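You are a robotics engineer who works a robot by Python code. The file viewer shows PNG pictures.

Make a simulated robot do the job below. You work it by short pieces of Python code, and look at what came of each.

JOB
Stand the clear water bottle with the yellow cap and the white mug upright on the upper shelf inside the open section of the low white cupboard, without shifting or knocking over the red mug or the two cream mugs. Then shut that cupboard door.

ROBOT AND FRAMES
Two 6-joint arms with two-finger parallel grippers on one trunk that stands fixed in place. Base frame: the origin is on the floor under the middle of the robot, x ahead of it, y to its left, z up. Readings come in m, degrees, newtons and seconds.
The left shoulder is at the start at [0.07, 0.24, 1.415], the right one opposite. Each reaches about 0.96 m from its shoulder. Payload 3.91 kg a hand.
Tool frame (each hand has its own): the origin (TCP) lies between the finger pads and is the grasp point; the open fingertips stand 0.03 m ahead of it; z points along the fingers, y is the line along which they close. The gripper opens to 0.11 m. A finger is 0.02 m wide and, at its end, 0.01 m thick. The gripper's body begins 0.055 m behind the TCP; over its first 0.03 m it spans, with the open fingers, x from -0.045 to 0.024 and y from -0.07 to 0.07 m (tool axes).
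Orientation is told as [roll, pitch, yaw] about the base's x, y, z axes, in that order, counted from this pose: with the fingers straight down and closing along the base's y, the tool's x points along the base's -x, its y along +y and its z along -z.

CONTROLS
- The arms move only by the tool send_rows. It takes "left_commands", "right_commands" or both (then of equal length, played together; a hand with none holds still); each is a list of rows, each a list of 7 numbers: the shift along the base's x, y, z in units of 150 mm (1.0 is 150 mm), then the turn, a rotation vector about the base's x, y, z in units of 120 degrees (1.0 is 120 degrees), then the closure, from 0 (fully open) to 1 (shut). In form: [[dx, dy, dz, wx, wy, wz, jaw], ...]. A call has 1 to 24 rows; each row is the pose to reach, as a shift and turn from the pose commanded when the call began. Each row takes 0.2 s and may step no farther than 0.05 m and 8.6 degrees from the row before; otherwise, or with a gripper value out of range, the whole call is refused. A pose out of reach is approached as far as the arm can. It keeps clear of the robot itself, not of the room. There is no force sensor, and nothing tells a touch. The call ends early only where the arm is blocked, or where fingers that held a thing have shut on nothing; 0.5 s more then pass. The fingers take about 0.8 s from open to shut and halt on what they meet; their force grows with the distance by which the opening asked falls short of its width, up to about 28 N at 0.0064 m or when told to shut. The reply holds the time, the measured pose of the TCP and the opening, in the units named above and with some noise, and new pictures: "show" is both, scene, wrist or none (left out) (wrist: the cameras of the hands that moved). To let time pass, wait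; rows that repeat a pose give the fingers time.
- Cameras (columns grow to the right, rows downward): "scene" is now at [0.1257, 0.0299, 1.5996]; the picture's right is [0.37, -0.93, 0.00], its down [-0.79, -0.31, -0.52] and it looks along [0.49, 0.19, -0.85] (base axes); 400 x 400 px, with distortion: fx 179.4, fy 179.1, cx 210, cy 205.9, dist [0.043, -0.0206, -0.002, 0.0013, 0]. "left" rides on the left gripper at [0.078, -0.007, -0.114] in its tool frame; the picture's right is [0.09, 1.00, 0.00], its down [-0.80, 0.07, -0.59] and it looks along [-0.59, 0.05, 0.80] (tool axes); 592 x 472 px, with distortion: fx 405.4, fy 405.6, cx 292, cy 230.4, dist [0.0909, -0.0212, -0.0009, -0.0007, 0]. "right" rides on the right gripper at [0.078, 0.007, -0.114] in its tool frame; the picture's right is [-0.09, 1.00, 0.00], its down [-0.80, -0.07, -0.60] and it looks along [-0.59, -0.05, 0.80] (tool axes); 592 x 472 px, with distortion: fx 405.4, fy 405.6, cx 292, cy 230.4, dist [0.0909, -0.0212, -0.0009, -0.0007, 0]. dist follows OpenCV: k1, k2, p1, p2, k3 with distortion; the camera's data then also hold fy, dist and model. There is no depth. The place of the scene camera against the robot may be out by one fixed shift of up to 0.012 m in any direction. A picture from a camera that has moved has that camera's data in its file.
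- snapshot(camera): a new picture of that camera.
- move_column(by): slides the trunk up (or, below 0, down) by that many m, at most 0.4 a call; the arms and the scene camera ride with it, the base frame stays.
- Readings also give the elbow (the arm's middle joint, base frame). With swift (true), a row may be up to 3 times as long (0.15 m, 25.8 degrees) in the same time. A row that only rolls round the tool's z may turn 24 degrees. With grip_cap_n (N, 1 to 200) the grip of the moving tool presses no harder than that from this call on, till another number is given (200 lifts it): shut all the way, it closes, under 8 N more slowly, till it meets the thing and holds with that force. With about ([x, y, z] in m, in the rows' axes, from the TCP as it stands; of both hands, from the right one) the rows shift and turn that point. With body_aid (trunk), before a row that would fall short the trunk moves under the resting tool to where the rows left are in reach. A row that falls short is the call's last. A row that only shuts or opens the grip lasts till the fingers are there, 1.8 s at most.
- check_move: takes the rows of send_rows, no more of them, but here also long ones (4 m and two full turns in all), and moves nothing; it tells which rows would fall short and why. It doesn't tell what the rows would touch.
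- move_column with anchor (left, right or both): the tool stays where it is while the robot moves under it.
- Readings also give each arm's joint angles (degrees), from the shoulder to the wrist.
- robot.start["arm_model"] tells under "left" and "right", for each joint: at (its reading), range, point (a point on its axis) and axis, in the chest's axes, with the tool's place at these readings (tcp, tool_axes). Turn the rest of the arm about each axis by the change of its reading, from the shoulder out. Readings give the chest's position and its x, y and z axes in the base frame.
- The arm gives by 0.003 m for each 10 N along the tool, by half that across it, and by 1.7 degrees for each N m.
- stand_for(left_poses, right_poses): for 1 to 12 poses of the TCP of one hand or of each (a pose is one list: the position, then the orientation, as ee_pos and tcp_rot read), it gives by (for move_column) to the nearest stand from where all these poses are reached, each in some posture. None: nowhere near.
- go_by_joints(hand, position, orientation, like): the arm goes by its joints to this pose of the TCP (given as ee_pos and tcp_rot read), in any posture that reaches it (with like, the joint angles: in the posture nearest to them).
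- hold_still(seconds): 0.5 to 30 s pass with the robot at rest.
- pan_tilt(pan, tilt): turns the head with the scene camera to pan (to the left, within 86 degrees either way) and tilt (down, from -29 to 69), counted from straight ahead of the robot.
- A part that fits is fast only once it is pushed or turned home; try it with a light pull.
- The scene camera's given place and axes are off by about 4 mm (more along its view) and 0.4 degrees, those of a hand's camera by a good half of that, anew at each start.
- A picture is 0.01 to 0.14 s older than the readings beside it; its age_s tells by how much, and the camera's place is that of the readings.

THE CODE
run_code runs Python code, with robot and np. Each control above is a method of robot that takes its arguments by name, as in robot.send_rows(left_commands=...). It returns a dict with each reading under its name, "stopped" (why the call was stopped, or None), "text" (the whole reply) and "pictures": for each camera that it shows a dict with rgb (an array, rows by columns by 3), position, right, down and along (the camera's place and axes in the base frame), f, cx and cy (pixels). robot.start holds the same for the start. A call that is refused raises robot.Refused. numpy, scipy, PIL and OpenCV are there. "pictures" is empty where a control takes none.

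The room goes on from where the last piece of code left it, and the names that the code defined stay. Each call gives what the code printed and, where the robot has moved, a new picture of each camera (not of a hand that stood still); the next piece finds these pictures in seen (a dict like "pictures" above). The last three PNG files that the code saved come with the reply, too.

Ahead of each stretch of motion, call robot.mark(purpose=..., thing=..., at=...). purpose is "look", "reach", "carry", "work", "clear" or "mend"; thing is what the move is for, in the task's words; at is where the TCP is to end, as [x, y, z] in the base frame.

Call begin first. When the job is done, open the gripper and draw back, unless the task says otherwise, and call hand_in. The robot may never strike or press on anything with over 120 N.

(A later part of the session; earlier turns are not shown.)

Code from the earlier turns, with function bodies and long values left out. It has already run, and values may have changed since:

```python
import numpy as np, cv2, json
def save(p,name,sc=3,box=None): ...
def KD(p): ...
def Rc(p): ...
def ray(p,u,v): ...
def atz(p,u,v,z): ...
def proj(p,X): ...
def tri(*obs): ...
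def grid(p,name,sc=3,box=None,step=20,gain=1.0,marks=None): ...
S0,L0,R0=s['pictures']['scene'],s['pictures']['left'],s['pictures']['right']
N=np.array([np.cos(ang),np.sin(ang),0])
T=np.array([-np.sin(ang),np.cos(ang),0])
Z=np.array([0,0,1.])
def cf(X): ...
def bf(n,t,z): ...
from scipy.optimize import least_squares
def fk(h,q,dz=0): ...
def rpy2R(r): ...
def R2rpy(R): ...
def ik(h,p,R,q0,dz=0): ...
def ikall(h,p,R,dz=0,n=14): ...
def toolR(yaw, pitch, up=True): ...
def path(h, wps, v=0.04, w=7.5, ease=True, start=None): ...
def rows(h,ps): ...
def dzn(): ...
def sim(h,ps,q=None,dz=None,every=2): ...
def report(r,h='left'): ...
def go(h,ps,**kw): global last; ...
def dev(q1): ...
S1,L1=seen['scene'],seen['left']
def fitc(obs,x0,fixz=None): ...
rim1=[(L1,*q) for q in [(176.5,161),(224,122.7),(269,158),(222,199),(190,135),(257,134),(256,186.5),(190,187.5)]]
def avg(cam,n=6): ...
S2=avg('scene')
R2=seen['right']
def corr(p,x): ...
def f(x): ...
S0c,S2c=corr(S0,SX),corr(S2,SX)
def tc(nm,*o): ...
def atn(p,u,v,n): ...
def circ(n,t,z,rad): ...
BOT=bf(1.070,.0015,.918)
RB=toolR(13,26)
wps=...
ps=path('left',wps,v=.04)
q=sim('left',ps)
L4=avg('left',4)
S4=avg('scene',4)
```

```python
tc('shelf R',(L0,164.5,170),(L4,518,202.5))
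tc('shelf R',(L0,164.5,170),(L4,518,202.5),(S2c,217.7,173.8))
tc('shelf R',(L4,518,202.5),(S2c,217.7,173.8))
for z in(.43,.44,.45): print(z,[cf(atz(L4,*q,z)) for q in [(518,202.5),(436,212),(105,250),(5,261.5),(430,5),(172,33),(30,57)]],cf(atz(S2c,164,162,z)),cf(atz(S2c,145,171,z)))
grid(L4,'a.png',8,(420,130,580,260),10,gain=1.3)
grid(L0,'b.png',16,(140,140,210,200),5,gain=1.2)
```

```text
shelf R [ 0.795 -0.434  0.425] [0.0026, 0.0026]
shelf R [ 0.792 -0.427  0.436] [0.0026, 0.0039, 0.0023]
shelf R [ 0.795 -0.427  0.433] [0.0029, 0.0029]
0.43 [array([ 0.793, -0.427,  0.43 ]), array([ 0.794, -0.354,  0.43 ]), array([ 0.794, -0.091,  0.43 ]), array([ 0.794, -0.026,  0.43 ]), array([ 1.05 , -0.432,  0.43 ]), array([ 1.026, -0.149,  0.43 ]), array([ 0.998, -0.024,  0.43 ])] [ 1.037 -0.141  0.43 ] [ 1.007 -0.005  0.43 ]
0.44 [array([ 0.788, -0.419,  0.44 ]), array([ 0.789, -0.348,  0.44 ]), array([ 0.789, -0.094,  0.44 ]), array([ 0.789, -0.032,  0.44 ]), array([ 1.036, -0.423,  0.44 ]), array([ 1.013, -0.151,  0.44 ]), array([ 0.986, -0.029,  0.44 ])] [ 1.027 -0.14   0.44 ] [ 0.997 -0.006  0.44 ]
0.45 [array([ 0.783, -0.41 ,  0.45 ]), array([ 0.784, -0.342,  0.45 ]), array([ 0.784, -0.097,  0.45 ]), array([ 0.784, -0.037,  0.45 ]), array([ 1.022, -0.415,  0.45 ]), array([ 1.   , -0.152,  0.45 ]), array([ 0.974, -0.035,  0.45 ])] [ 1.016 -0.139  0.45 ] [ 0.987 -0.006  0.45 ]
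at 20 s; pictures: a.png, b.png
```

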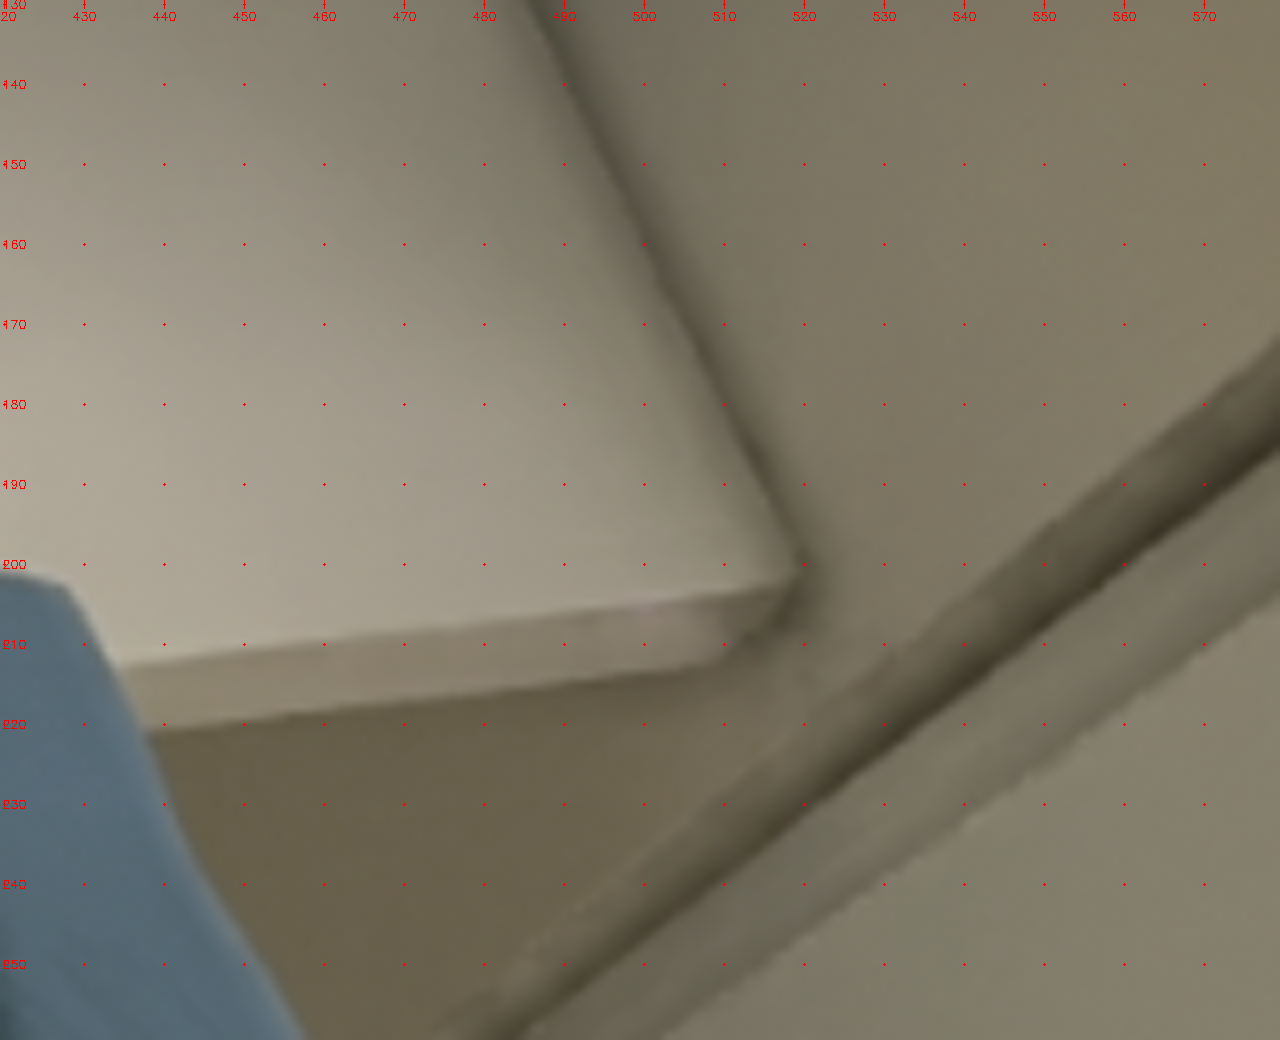

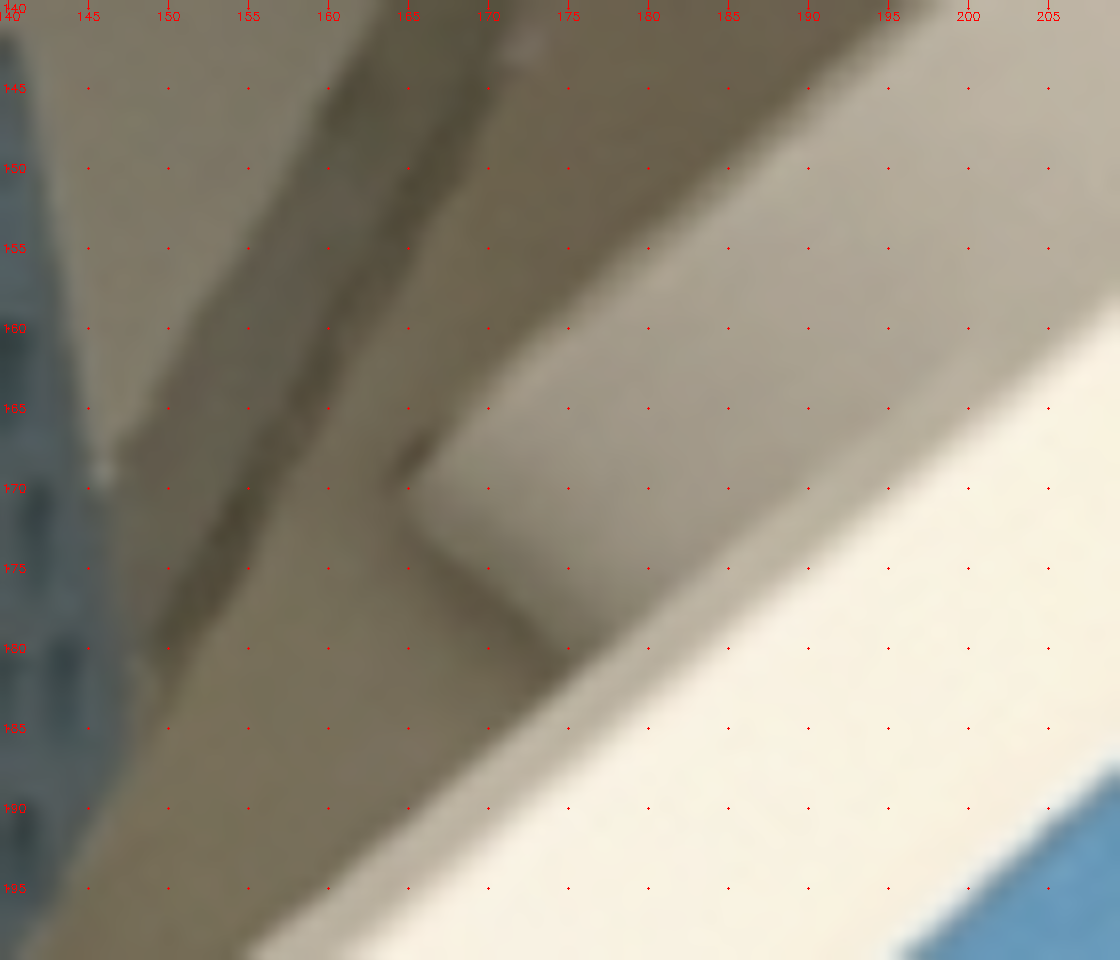

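```python
RP=toolR(-12,25.7)
ps=path('left',[(bf(.83,-.218,.583),RP,1),(bf(.868,-.222,.569),RP,1)],v=.035);q=sim('left',ps)
print(robot.check_move(left_commands=rows('left',ps+[(bf(.868,-.222,.538),RP,1)]))['text'])
r=go('left',ps,show='none');print(r['left_tcp_rot'],R2rpy(RP))
L5=avg('left',4)
grid(L5,'a.png',2.5,(0,0,592,320),gain=1.4)
grid(L4,'b.png',5,(0,0,260,90),10,gain=1.6)
```

```text
0 tcp [ 0.727 -0.206  0.6  ] q [  10.    4.   75.  -49.  -37. -118.] dq 3 e 0.000 elb [0.3  0.08 0.74] wr [ 0.56 -0.17  0.68]
2 tcp [ 0.778 -0.212  0.594] q [  16.    7.   65.  -49.  -33. -115.] dq 6 e 0.000 elb [0.35 0.06 0.75] wr [ 0.61 -0.18  0.68]
4 tcp [ 0.836 -0.219  0.581] q [  25.    9.   49.  -55.  -27. -107.] dq 9 e 0.000 elb [0.4  0.03 0.78] wr [ 0.67 -0.18  0.66]
6 tcp [ 0.868 -0.222  0.569] q [ 33.  10.  34. -68. -22. -93.] dq 6 e 0.000 elb [0.44 0.   0.81] wr [ 0.7  -0.19  0.65]
every row is in reach
stopped None t 22.9 tcp [ 0.868 -0.223  0.569] cmd [ 0.868 -0.222  0.569] roterr 0.22 open 0.0616 q [31.2, 10.3, 0.0, 37.2, -64.6, -23.2, -96.0] chest [0.0046, 0.0008, 1.1354]
[-0.2, 64.2, -146.6] [   0.    64.3 -146.6]
at 23 s; pictures: scene, left, a.png, b.png
```

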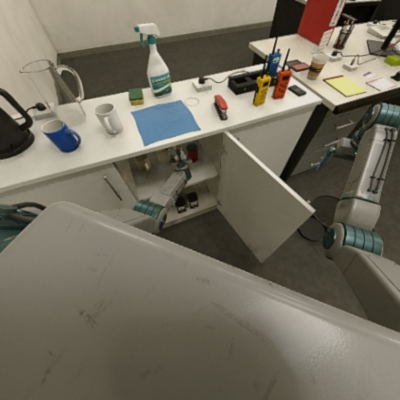

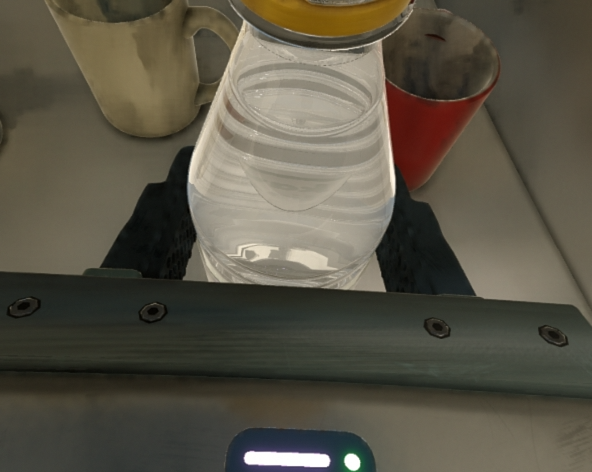

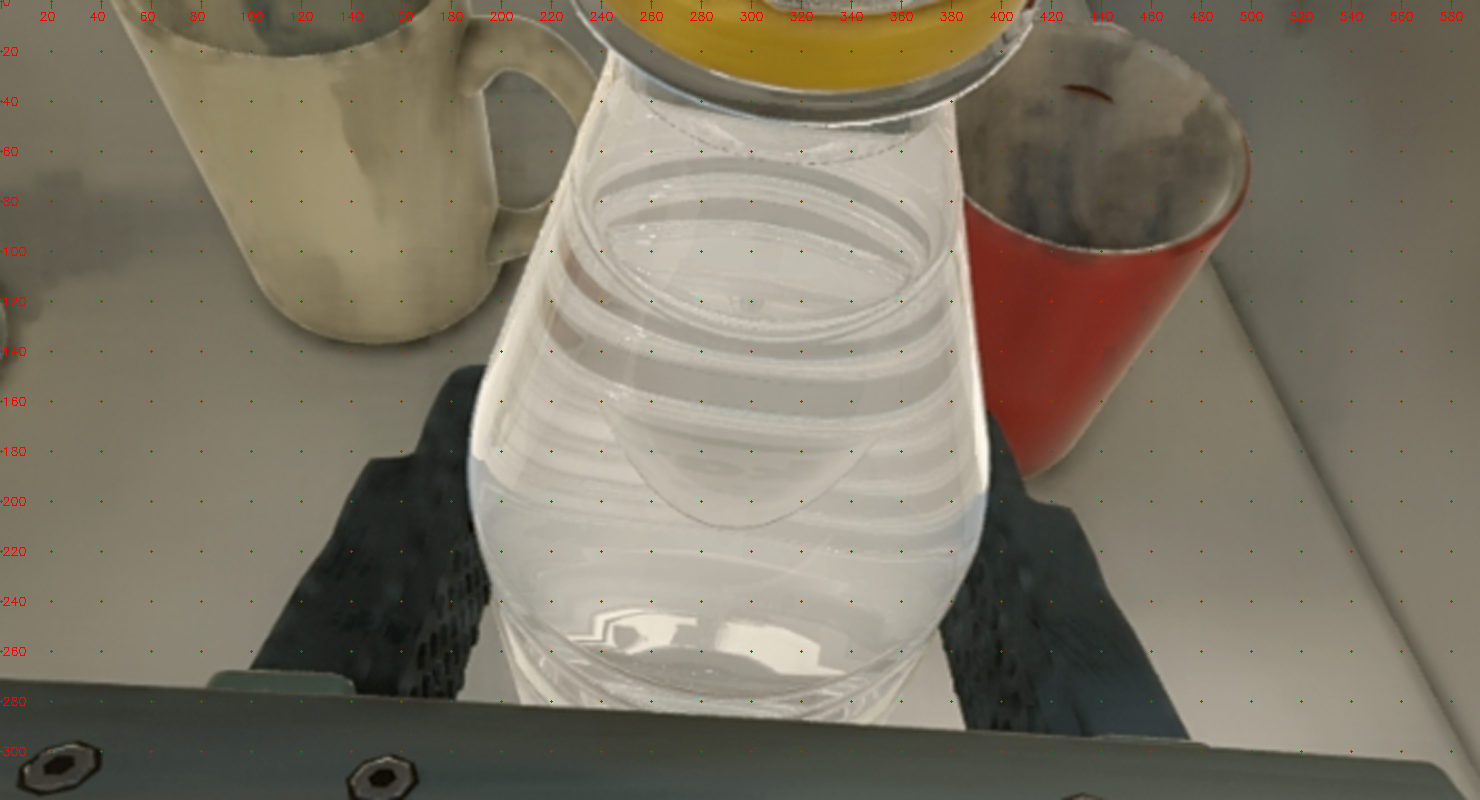

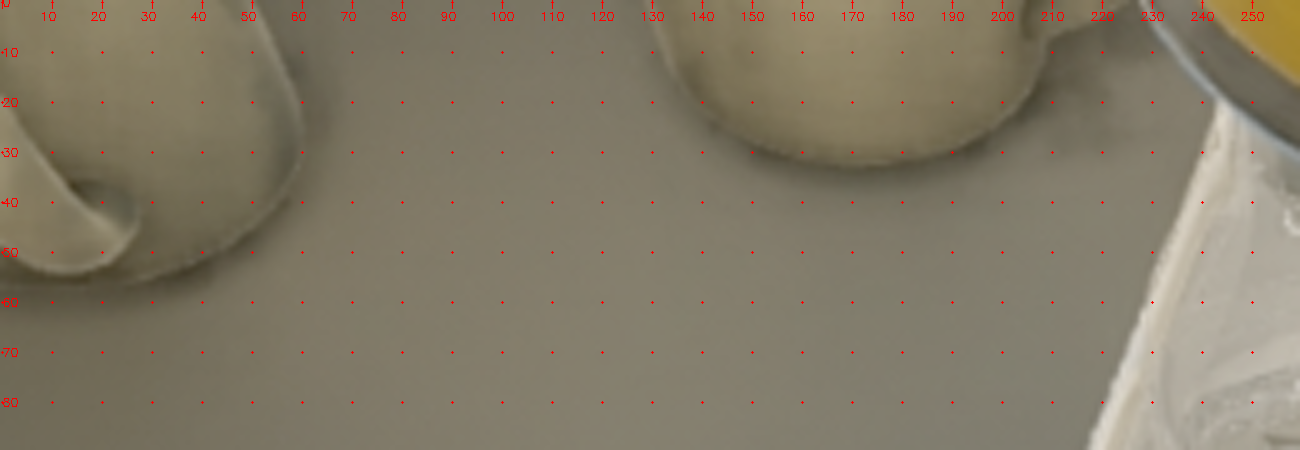

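```python
b4=[(L4,*q) for q in [(137,19),(145,26.5),(157,31),(172,32.7),(187,30.5),(199,25),(206,18)]]
b5=[(L5,*q) for q in [(108,122),(120,131.5),(135,135.7),(152,137),(170,134),(186,125),(196,113)]]
print(fitc(b4+b5,[1.06,-.14,.04,.435]))
for z in(.425,.43,.435,.44): print(z,fitc(b4,[1.06,-.14,.04],z),fitc(b5,[1.06,-.14,.04],z),[cf(atz(L5,*q,z)) for q in[(485,105),(590,315)]])
print('red rim',fitc([(L5,*q) for q in [(386,79),(415,95),(450,101),(485,92),(499.5,68),(488,37),(450,12)]],[.99,-.32,.04],.53))
```

```text
(array([ 1.0653, -0.1492,  0.0382,  0.4298]), np.float64(0.0013))
0.425 (array([ 1.0723, -0.1498,  0.039 ]), np.float64(0.0005)) (array([ 1.0705, -0.147 ,  0.039 ]), np.float64(0.0004)) [array([ 1.037, -0.435,  0.425]), array([ 0.845, -0.431,  0.425])]
0.43 (array([ 1.0651, -0.1504,  0.0384]), np.float64(0.0005)) (array([ 1.0654, -0.148 ,  0.0383]), np.float64(0.0004)) [array([ 1.032, -0.431,  0.43 ]), array([ 0.845, -0.427,  0.43 ])]
0.435 (array([ 1.0579, -0.151 ,  0.0377]), np.float64(0.0005)) (array([ 1.0603, -0.149 ,  0.0375]), np.float64(0.0004)) [array([ 1.028, -0.426,  0.435]), array([ 0.844, -0.423,  0.435])]
0.44 (array([ 1.0507, -0.1516,  0.037 ]), np.float64(0.0005)) (array([ 1.0551, -0.15  ,  0.0368]), np.float64(0.0004)) [array([ 1.023, -0.422,  0.44 ]), array([ 0.843, -0.418,  0.44 ])]
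red rim (array([ 0.9855, -0.3259,  0.038 ]), np.float64(0.0006))
at 23 s; pictures: none, as the robot has not moved
```

```python
PB=bf(.868,-.222,.5465)
robot.mark(purpose='carry',thing='clear water bottle with the yellow cap',at=PB.tolist())
r=go('left',path('left',[(PB,RP,1)],v=.01),show='none');print(r['left_tcp_rot'],r['left_ee_pos'])
L6=avg('left',3)
for i in range(3):
    x=robot.snapshot(camera='left');print({k:x[k] for k in x if k in('left_ee_pos','left_tcp_rot')})
def shift(a,b,box):
    g=lambda p:cv2.cvtColor(np.asarray(p['rgb']).astype(np.float32),cv2.COLOR_RGB2GRAY)[box[1]:box[3],box[0]:box[2]]
    A,B=g(a),g(b);return cv2.phaseCorrelate(A.copy(),B.copy(),cv2.createHanningWindow(A.shape[::-1],cv2.CV_32F))
print(shift(L5,L6,(250,0,380,70)))
```

```text
stopped None t 24.2 tcp [ 0.87  -0.223  0.552] cmd [ 0.868 -0.222  0.546] roterr 0.31 open 0.0616 q [35.0, 9.9, 0.0, 27.3, -79.5, -21.3, -81.0] chest [0.0022, 0.001, 1.1356]
[-0.6, 64.4, -147.0] [0.7691, 0.463, 0.5523]
{}
{}
{}
((1.5585587407895787, -2.6950187191728574), 0.6314216142819251)
at 24 s; pictures: scene, left
```

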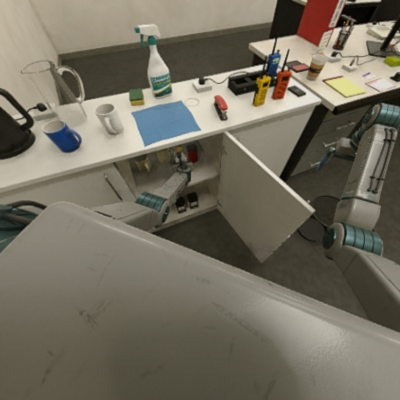

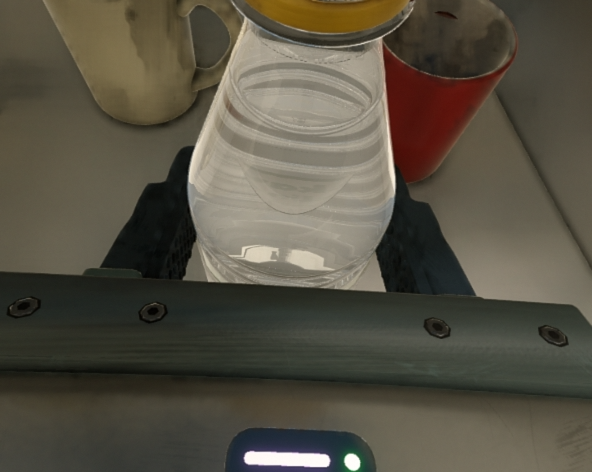

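```python
PB=bf(.869,-.2225,.551);OUT=bf(.70,-.185,.60)
robot.mark(purpose='clear',thing='clear water bottle with the yellow cap',at=OUT.tolist())
ps=[(PB,RP,1),(PB,RP,0.)]
ps+=path('left',[(bf(.80,-.208,.565),RP,0),(OUT,toolR(-12,27),0)],v=.035,start=(PB,RP,0))
r=go('left',ps,show='none')
```

```text
stopped None t 27.9 tcp [ 0.698 -0.187  0.6  ] cmd [ 0.7   -0.185  0.6  ] roterr 0.27 open 0.1101 q [4.4, 3.9, 0.0, 82.1, -46.4, -39.3, -120.9] chest [0.0035, -0.0002, 1.1351]
at 28 s; pictures: scene, left
```

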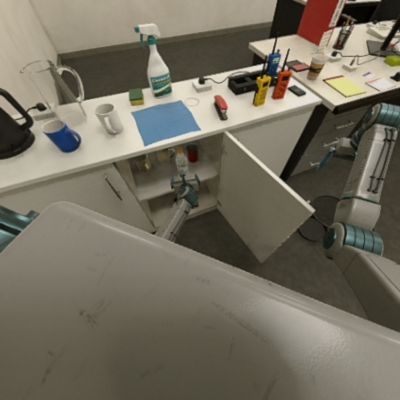

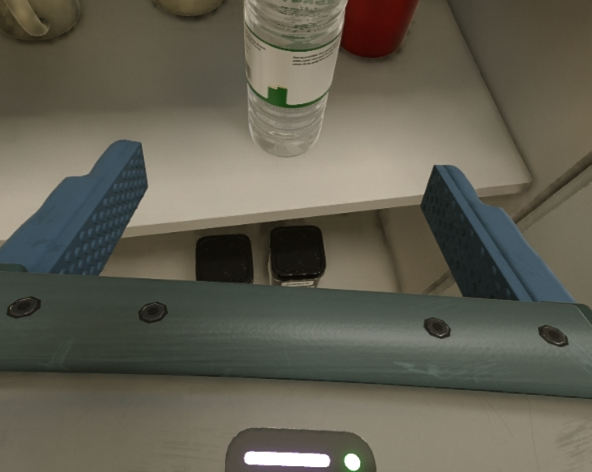

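```python
L7=seen['left']
print('bottle',fitc([(L7,*q) for q in [(251,135),(265,151),(286,156),(305,151),(319,135)]],[.87,-.22,.03],.437))
print('blue handle',cf(atz(L0,511,52,.84)),cf(atz(L0,540,63,.86)),cf(atz(L1,40,200,.865)))
# white handle outline: intersect rays with the handle's vertical plane
MC=bf(.920,.0335,0)
for hy in(171,):
    hd=np.cos(np.radians(hy))*N+np.sin(np.radians(hy))*T;hn=np.cross(Z,hd)
    for p,qs in((L1,[(212,208),(200,215),(194,232),(196,248),(205,248),(217,237)]),):
        for u,v in qs:
            o,d=ray(p,u,v);X=o+d*((MC-o)@hn)/(d@hn);print(round((X-MC)@hd,3),round(X[2],3))
for z in(.83,.85,.87): print('tip L0',cf(atz(L0,404,134,z)),'L1',cf(atz(L1,199,255,z)))
RM=toolR(-8,42);MG=bf(.920,.0335,.860)-.010*RM[:,2]
PRE=MG-.085*RM[:,2]
wps=[(bf(.675,-.15,.70),toolR(-11,30),0),(bf(.68,-.06,.86),toolR(-10,35),0),(bf(.755,.025,.945),toolR(-8,40),0),(PRE,RM,0)]
ps=path('left',wps,v=.045);q=sim('left',ps);print(robot.check_move(left_commands=rows('left',ps))['text'])
```

```text
bottle (array([ 0.8726, -0.2224,  0.0313]), np.float64(0.0004))
blue handle [0.848 0.154 0.84 ] [0.863 0.164 0.86 ] [0.857 0.177 0.865]
0.031 0.859
0.05 0.878
0.063 0.87
0.067 0.843
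0.055 0.818
0.033 0.798
tip L0 [0.858 0.041 0.83 ] L1 [0.853 0.043 0.83 ]
tip L0 [0.848 0.042 0.85 ] L1 [0.846 0.038 0.85 ]
tip L0 [0.837 0.043 0.87 ] L1 [0.839 0.033 0.87 ]
0 tcp [ 0.694 -0.18   0.616] q [   4.    4.   85.  -43.  -41. -124.] dq 4 e 0.000 elb [0.27 0.11 0.73] wr [ 0.53 -0.15  0.7 ]
2 tcp [ 0.676 -0.156  0.686] q [   0.    6.  101.  -33.  -53. -135.] dq 9 e 0.000 elb [0.27 0.13 0.73] wr [ 0.51 -0.12  0.78]
4 tcp [ 0.676 -0.118  0.766] q [   0.   14.  115.  -22.  -68. -140.] dq 8 e 0.000 elb [0.3  0.17 0.74] wr [ 0.52 -0.09  0.87]
6 tcp [ 0.679 -0.073  0.842] q [   1.   28.  125.   -9.  -83. -137.] dq 8 e 0.000 elb [0.38 0.23 0.77] wr [ 0.52 -0.05  0.95]
8 tcp [ 0.7   -0.02   0.907] q [   1.   52.  129.   11.  -89. -121.] dq 14 e 0.000 elb [0.47 0.33 0.88] wr [0.55 0.   1.02]
10 tcp [0.76  0.027 0.945] q [  -6.   82.  122.   32.  -73. -103.] dq 14 e 0.000 elb [0.52 0.39 1.08] wr [0.62 0.05 1.07]
12 tcp [0.834 0.043 0.931] q [   3.   71.  109.   33.  -71. -121.] dq 10 e 0.000 elb [0.52 0.37 1.01] wr [0.69 0.06 1.06]
13 tcp [0.85  0.043 0.924] q [   6.   68.  105.   32.  -72. -126.] dq 5 e 0.000 elb [0.52 0.36 0.98] wr [0.71 0.06 1.05]
every row is in reach
at 28 s; pictures: scene
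```

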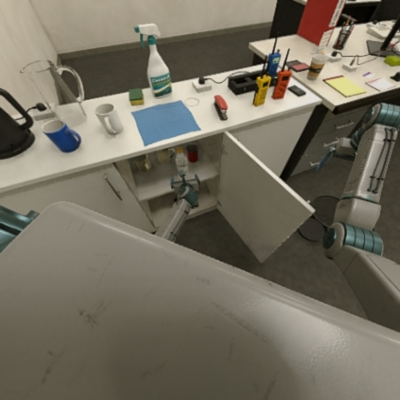

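```python
RM=toolR(0,42);MG=bf(.920,.0335,.860)-.010*RM[:,2]
PRE=MG-.08*RM[:,2]
wps=[(bf(.675,-.165,.70),toolR(-10,30),0),(bf(.68,-.115,.86),toolR(-6,35),0),(bf(.76,-.025,.945),toolR(-1,40),0),(PRE,RM,0)]
ps=path('left',wps,v=.045);q=sim('left',ps);c=robot.check_move(left_commands=rows('left',ps))['text'];print(c)
if 'every row' in c:
    robot.mark(purpose='reach',thing='white mug',at=MG.tolist())
    r=go('left',ps,show='wrist');L8=r['pictures']['left']
    grid(L8,'a.png',2.5,(0,0,592,320),marks=proj(L8,circ(.920,.0335,.895,.0393)))
```

```text
0 tcp [ 0.694 -0.182  0.616] q [   4.    4.   85.  -43.  -42. -124.] dq 3 e 0.000 elb [0.27 0.1  0.73] wr [ 0.53 -0.15  0.7 ]
2 tcp [ 0.675 -0.168  0.689] q [   2.    5.  100.  -34.  -54. -135.] dq 8 e 0.000 elb [0.26 0.12 0.73] wr [ 0.51 -0.14  0.78]
4 tcp [ 0.676 -0.146  0.775] q [   4.    8.  112.  -27.  -70. -142.] dq 8 e 0.000 elb [0.3  0.12 0.73] wr [ 0.52 -0.12  0.88]
6 tcp [ 0.68  -0.116  0.857] q [  10.   16.  122.  -19.  -88. -144.] dq 9 e 0.000 elb [0.36 0.14 0.75] wr [ 0.52 -0.1   0.97]
8 tcp [ 0.714 -0.068  0.921] q [  15.   32.  124.   -3. -100. -137.] dq 9 e 0.000 elb [0.45 0.19 0.81] wr [ 0.56 -0.06  1.04]
10 tcp [ 0.775 -0.013  0.944] q [  15.   50.  117.   15.  -96. -127.] dq 9 e 0.000 elb [0.51 0.28 0.89] wr [ 0.63 -0.01  1.07]
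12 tcp [0.839 0.026 0.928] q [  14.   58.  107.   22.  -85. -126.] dq 5 e 0.000 elb [0.52 0.31 0.93] wr [0.7  0.03 1.05]
13 tcp [0.853 0.034 0.92 ] q [  14.   58.  104.   22.  -82. -127.] dq 3 e 0.000 elb [0.52 0.31 0.93] wr [0.71 0.03 1.05]
every row is in reach
stopped None t 32.0 tcp [0.854 0.032 0.92 ] cmd [0.853 0.034 0.92 ] roterr 0.19 open 0.1101 q [13.1, 58.7, 0.0, 104.7, 22.7, -82.3, -126.1] chest [0.0045, 0.0016, 1.1356]
at 32 s; pictures: scene, left, a.png
```

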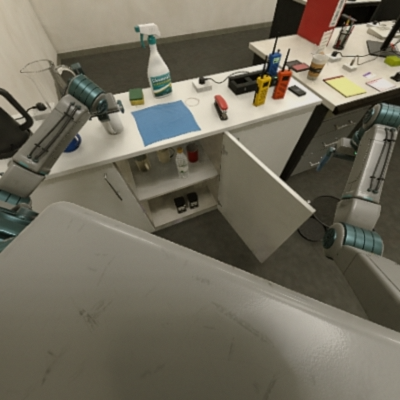

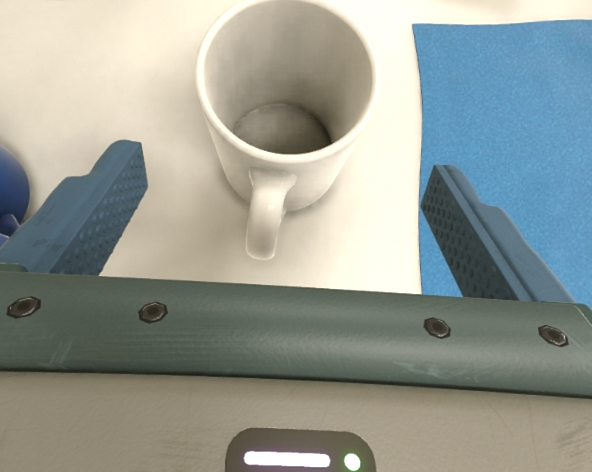

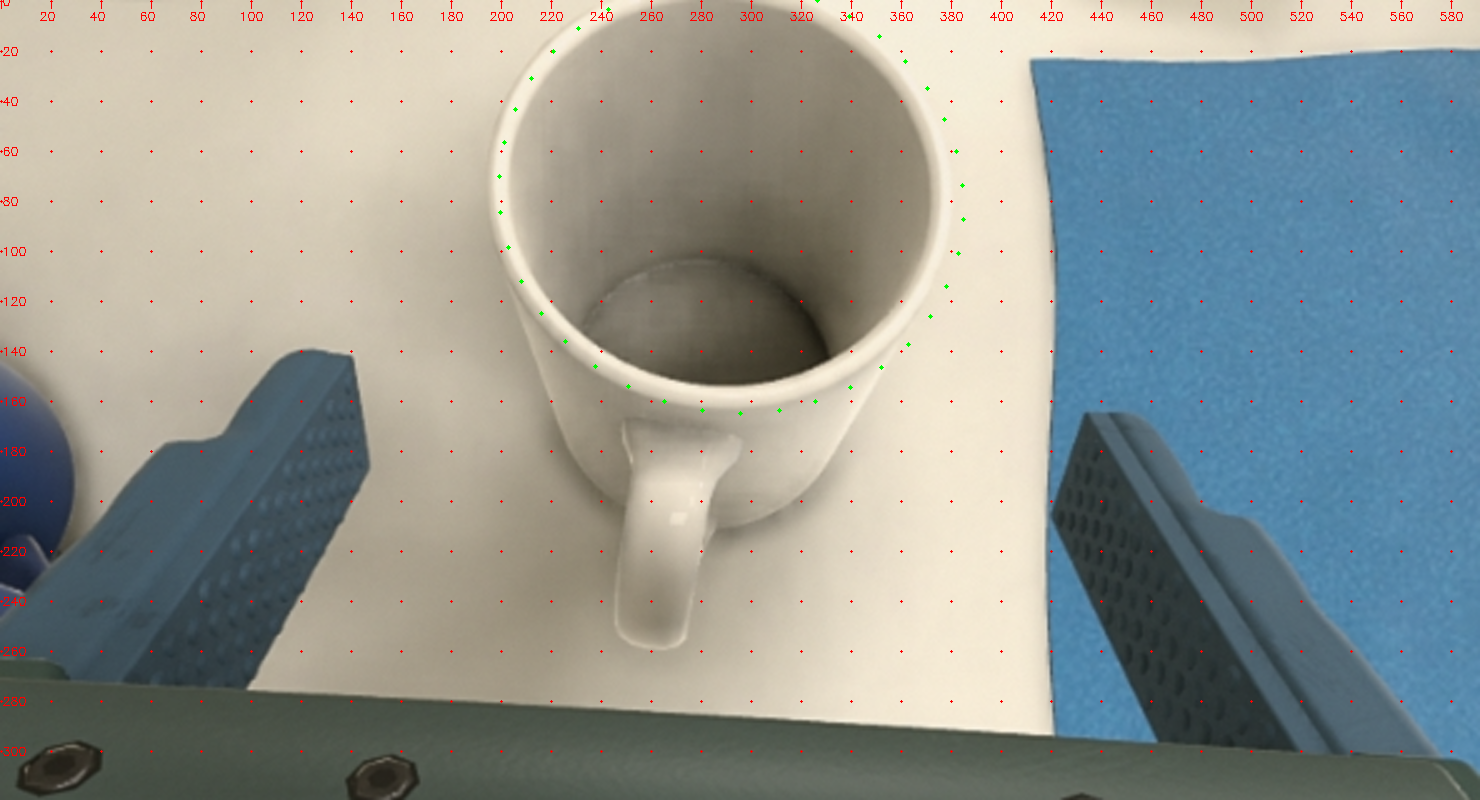

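```python
rim8=[(L8,*q) for q in [(195.5,75),(379.5,80),(290,163),(220,20),(355,20),(225,137),(355,137)]]
x,e=fitc(rim8+rim1,[.92,.03,.04,.9]);print(x,e)
assert abs(x[0]-.921)<.005 and abs(x[1]-.035)<.004
MG=bf(x[0],x[1],.858)-.010*RM[:,2]
robot.mark(purpose='reach',thing='white mug',at=MG.tolist())
r=go('left',path('left',[(MG,RM,.03)],v=.025)+[(MG,RM,1.)],show='none');zg=r['left_ee_pos'][2];print(zg,r['left_tcp_rot'])
```

```text
[0.9234 0.035  0.0399 0.8901] 0.0007
stopped None t 34.8 tcp [0.917 0.034 0.864] cmd [0.916 0.035 0.865] roterr 0.36 open 0.0781 q [18.4, 50.8, 0.0, 89.4, 17.6, -72.9, -135.4] chest [0.0046, 0.0015, 1.1356]
0.8641 [0.2, 47.7, -134.6]
at 35 s; pictures: scene, left
```

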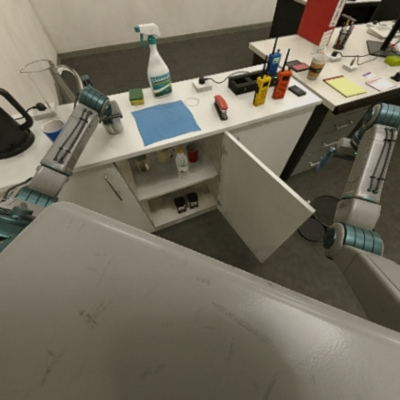

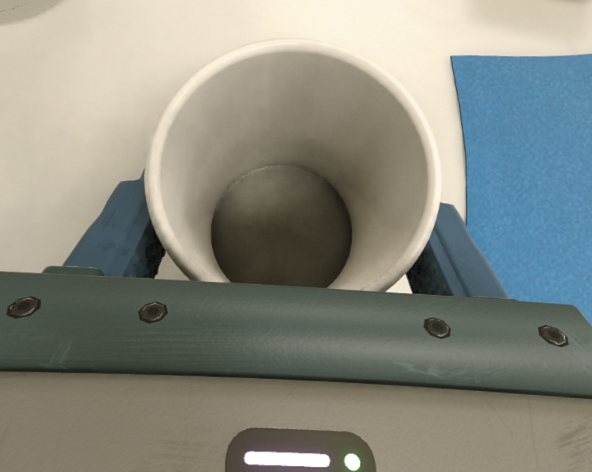

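```python
L9=seen['left']
RQ=toolR(-4,42);PM=bf(.876,-.072,.498)
wps=[(bf(.905,.03,.897),RM,1),(bf(.70,-.055,.895),toolR(-3,42),1),(bf(.665,-.068,.83),RQ,1),(bf(.67,-.07,.63),RQ,1),(bf(.745,-.07,.545),RQ,1),(bf(.845,-.071,.527),RQ,1),(PM+[0,0,.015],RQ,1)]
ps=path('left',wps,v=.042);q=sim('left',ps);print(len(ps));c=robot.check_move(left_commands=rows('left',ps[:24]))['text'];print(c)
if 'every row' in c and len(ps)<=24:
    robot.mark(purpose='carry',thing='white mug',at=PM.tolist())
    r=go('left',ps,show='none')
```

```text
0 tcp [0.913 0.033 0.881] q [  19.   51.   90.   18.  -74. -136.] dq 2 e 0.000 elb [0.52 0.27 0.9 ] wr [0.77 0.03 1.01]
2 tcp [0.857 0.009 0.897] q [  16.   51.  101.   17.  -82. -131.] dq 7 e 0.000 elb [0.51 0.28 0.89] wr [0.72 0.01 1.02]
4 tcp [ 0.781 -0.022  0.896] q [  13.   46.  114.   11.  -91. -129.] dq 6 e 0.000 elb [0.49 0.27 0.86] wr [ 0.64 -0.02  1.02]
6 tcp [ 0.705 -0.053  0.895] q [  11.   35.  124.    2. -100. -132.] dq 6 e 0.000 elb [0.45 0.22 0.81] wr [ 0.56 -0.05  1.02]
8 tcp [ 0.665 -0.068  0.833] q [   4.   25.  125.   -8.  -94. -136.] dq 5 e 0.000 elb [0.38 0.21 0.77] wr [ 0.52 -0.06  0.96]
10 tcp [ 0.666 -0.069  0.751] q [  -2.   21.  117.  -14.  -81. -133.] dq 6 e 0.000 elb [0.33 0.21 0.75] wr [ 0.52 -0.06  0.88]
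12 tcp [ 0.668 -0.07   0.669] q [  -5.   17.  107.  -18.  -68. -130.] dq 6 e 0.000 elb [0.3  0.21 0.74] wr [ 0.53 -0.06  0.8 ]
14 tcp [ 0.687 -0.07   0.591] q [  -3.   15.   93.  -22.  -56. -126.] dq 8 e 0.000 elb [0.29 0.2  0.74] wr [ 0.55 -0.06  0.72]
16 tcp [ 0.752 -0.07   0.543] q [   5.   17.   75.  -21.  -46. -124.] dq 9 e 0.000 elb [0.34 0.17 0.75] wr [ 0.61 -0.06  0.67]
18 tcp [ 0.832 -0.071  0.53 ] q [  16.   20.   57.  -19.  -37. -126.] dq 10 e 0.000 elb [0.41 0.13 0.77] wr [ 0.69 -0.06  0.66]
20 tcp [ 0.876 -0.072  0.513] q [  25.   20.   40.  -21.  -28. -125.] dq 7 e 0.000 elb [0.45 0.09 0.8 ] wr [ 0.74 -0.06  0.64]
21
every row is in reach
stopped None t 40.3 tcp [ 0.876 -0.072  0.513] cmd [ 0.876 -0.072  0.513] roterr 0.20 open 0.0781 q [24.0, 20.2, 0.0, 42.0, -20.7, -29.6, -125.8] chest [0.0042, 0.0018, 1.1358]
at 40 s; pictures: scene, left
```

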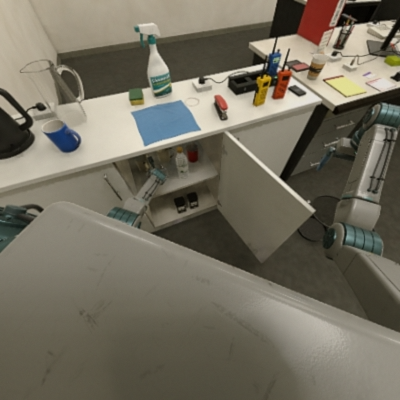

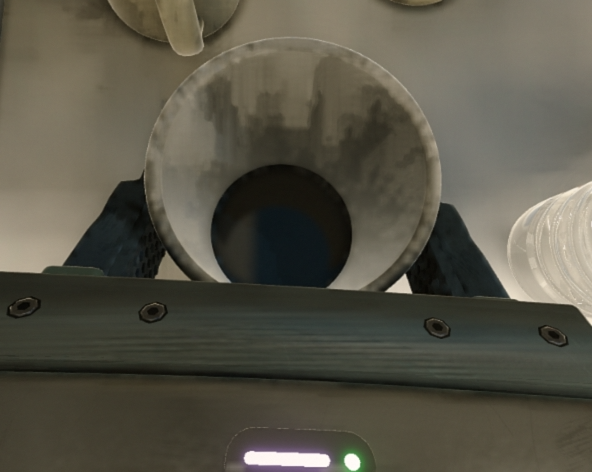

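```python
L10=seen['left']
PM=bf(.876,-.072,.4965)
robot.mark(purpose='carry',thing='white mug',at=PM.tolist())
r=go('left',path('left',[(PM,RQ,1)],v=.01),show='none');print(r['left_ee_pos'],r['left_tcp_rot'],R2rpy(RQ))
```

```text
stopped None t 41.5 tcp [ 0.875 -0.072  0.5  ] cmd [ 0.876 -0.072  0.496] roterr 0.10 open 0.0781 q [25.9, 19.7, 0.0, 36.5, -24.4, -26.0, -122.5] chest [0.0037, 0.0, 1.1354]
[0.6659, 0.5726, 0.4995] [0.0, 48.1, -138.6] [ 1.27222187e-14  4.80000000e+01 -1.38600000e+02]
at 42 s; pictures: scene, left
```

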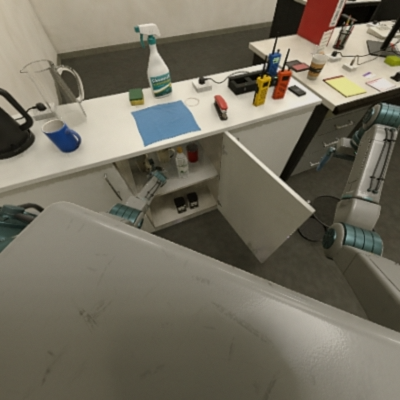

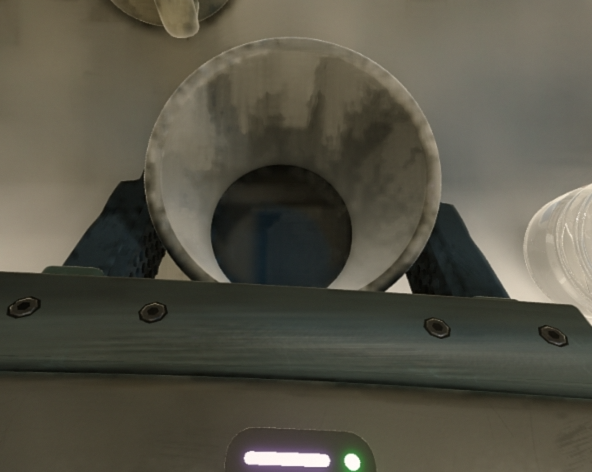

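```python
PM=bf(.8755,-.072,.499);OUT=bf(.68,-.09,.61)
robot.mark(purpose='clear',thing='white mug',at=OUT.tolist())
ps=[(PM,RQ,1),(PM,RQ,0.)]
ps+=path('left',[(bf(.81,-.068,.555),RQ,0),(OUT,toolR(-8,34),0)],v=.035,start=(PM,RQ,0))
r=go('left',ps,show='none')
S5=avg('scene',5);L11=avg('left',2)
grid(S5,'a.png',10,(105,120,235,240),10,gain=1.5)
```

```text
stopped None t 45.4 tcp [ 0.678 -0.09   0.61 ] cmd [ 0.68 -0.09  0.61] roterr 0.12 open 0.11 q [-5.2, 12.3, 0.0, 95.8, -30.4, -49.8, -125.2] chest [0.0032, -0.0002, 1.1353]
at 45 s; pictures: scene, left, a.png
```

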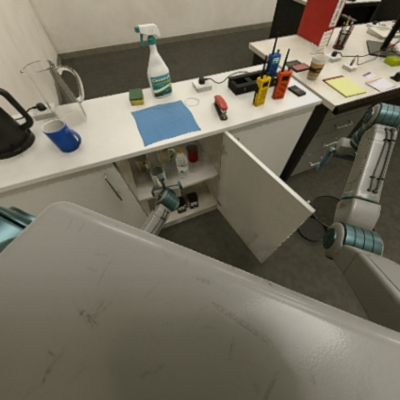

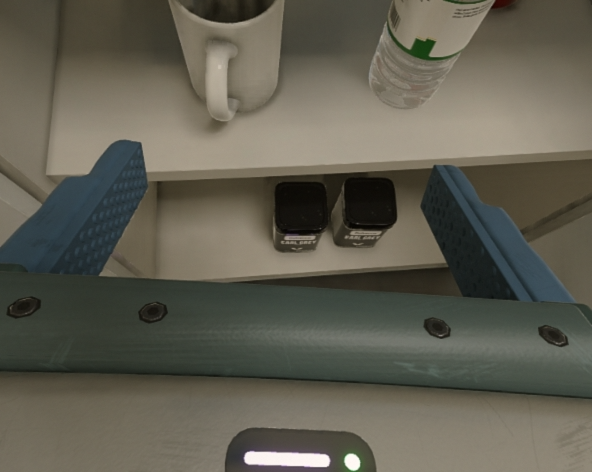

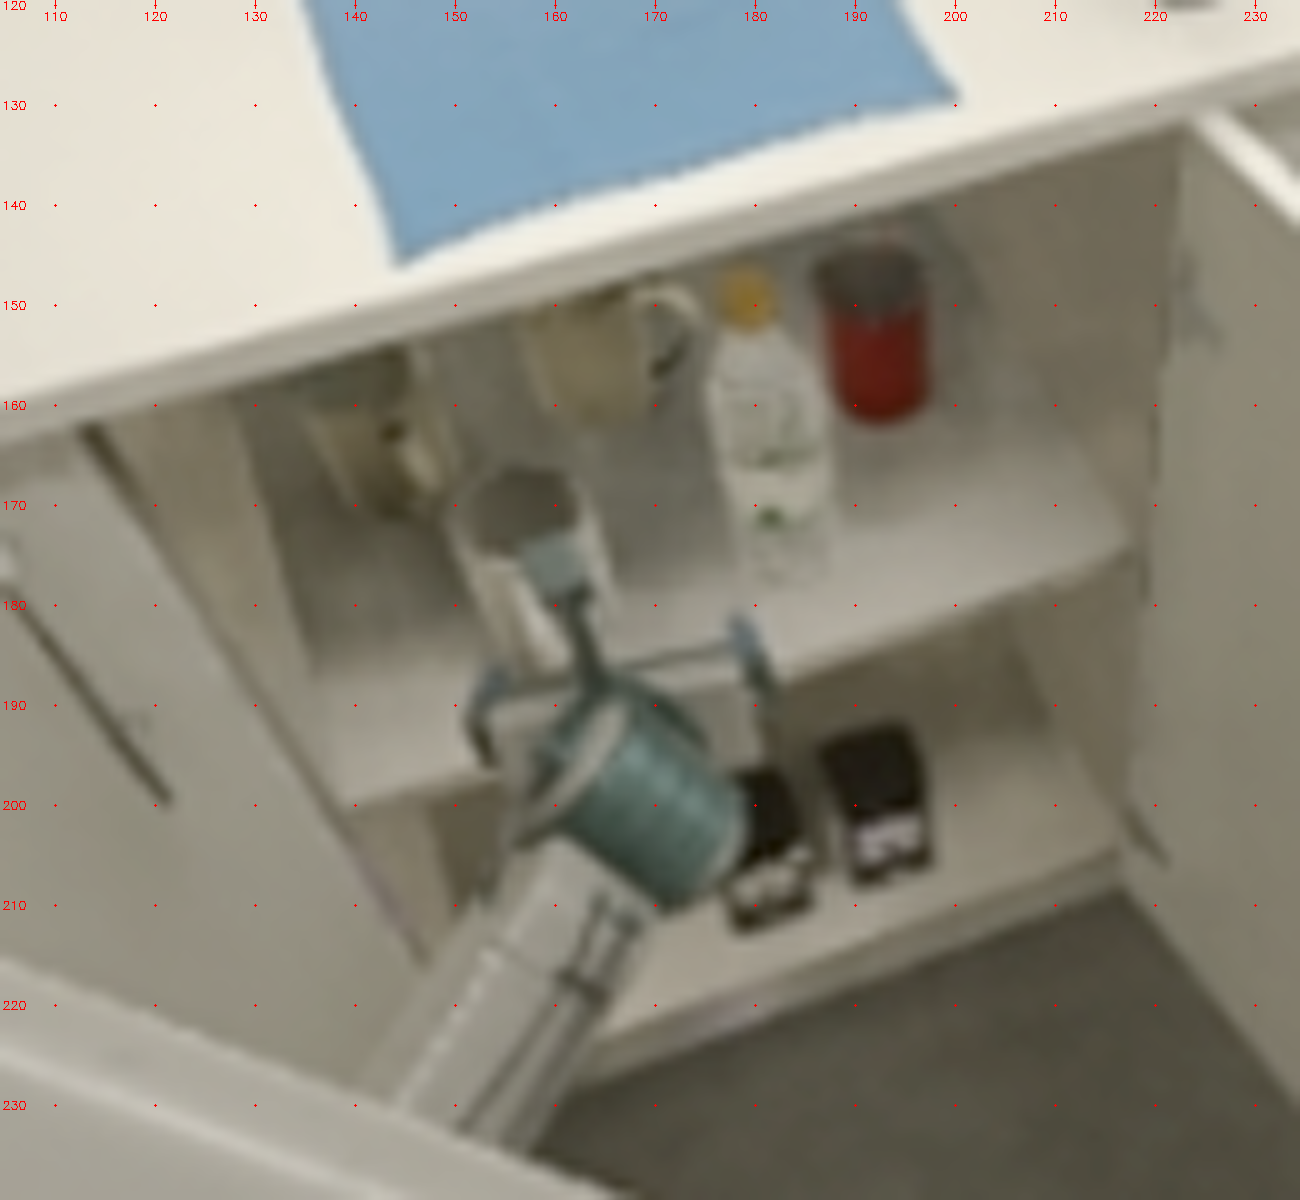

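```python
tc('cloth',(L1,326,151),(L8,412,23.5))
zt=.802
KP=[(atz(L0,276.5,120,zt),[(S0,160,186.7),(S2,144,146)]),
    (atz(L0,139,242.5,zt),[(S0,202.3,171.8),(S2,200.6,129.3)]),
    (atz(L1,326,151,zt),[(S0,147.7,156.2)]),
    (atz(L1,548,192,zt),[(S0,186.3,144.3)]),
    (bf(.9234,.035,.891),[(S0,130,160.5)]),
    (atz(L4,519,201.5,.434),[(S2,217.7,173.8)]),(atz(L11,47,175,.434),[(S2,138.7,199.5)])]
rr=least_squares(f,np.zeros(6));SX=rr.x;print(SX[:3].round(4),np.degrees(SX[3:]).round(2),rr.fun.round(1))
S0c,S2c=corr(S0,SX),corr(S2,SX)
tc('door tip out',(S0c,285.7,240),(S2c,315.5,210))
tc('door hinge top in',(S0c,220.5,172.7),(S2c,223,131.2))
for z in(.775,.785): print(z,[cf(atz(S2c,*q,z)) for q in [(223,131.2),(226.3,130.2),(270,168.5),(315.5,210),(311.5,212.5)]])
print('top underside',cf(atn(S2c,160,148.5,.747)))
print('shelf L',cf(atz(L11,47,175,.434)))
grid(L11,'a.png',6,(0,100,200,290),10,gain=1.4)
grid(L7,'b.png',6,(400,100,592,310),10,gain=1.4)
grid(R2,'c.png',3,(292,0,592,300),20)
```

```text
cloth [ 1.032 -0.053  0.794] [0.0006, 0.0006]
[-0.0035 -0.0067  0.0004] [-0.43  0.06 -0.39] [-0.4  0.2 -0.3 -0.5  0.8 -0.3  0.2 -0.5 -1.  -0.1 -0.  -0.6  1.4  0.1
 -1.4  0.8  0.6  1.3 -0.4 -0.8  0.  -1.1  0.1 -1. ]
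door tip out [ 0.237 -0.52   0.79 ] [0.0011, 0.0011]
door hinge top in [ 0.738 -0.417  0.788] [0.002, 0.002]
0.775 [array([ 0.754, -0.423,  0.775]), array([ 0.755, -0.44 ,  0.775]), array([ 0.468, -0.496,  0.775]), array([ 0.242, -0.533,  0.775]), array([ 0.239, -0.514,  0.775])]
0.785 [array([ 0.742, -0.417,  0.785]), array([ 0.743, -0.434,  0.785]), array([ 0.461, -0.489,  0.785]), array([ 0.239, -0.524,  0.785]), array([ 0.237, -0.505,  0.785])]
top underside [ 0.747 -0.119  0.783]
shelf L [0.792 0.079 0.434]
at 45 s; pictures: a.png, b.png, c.png
```

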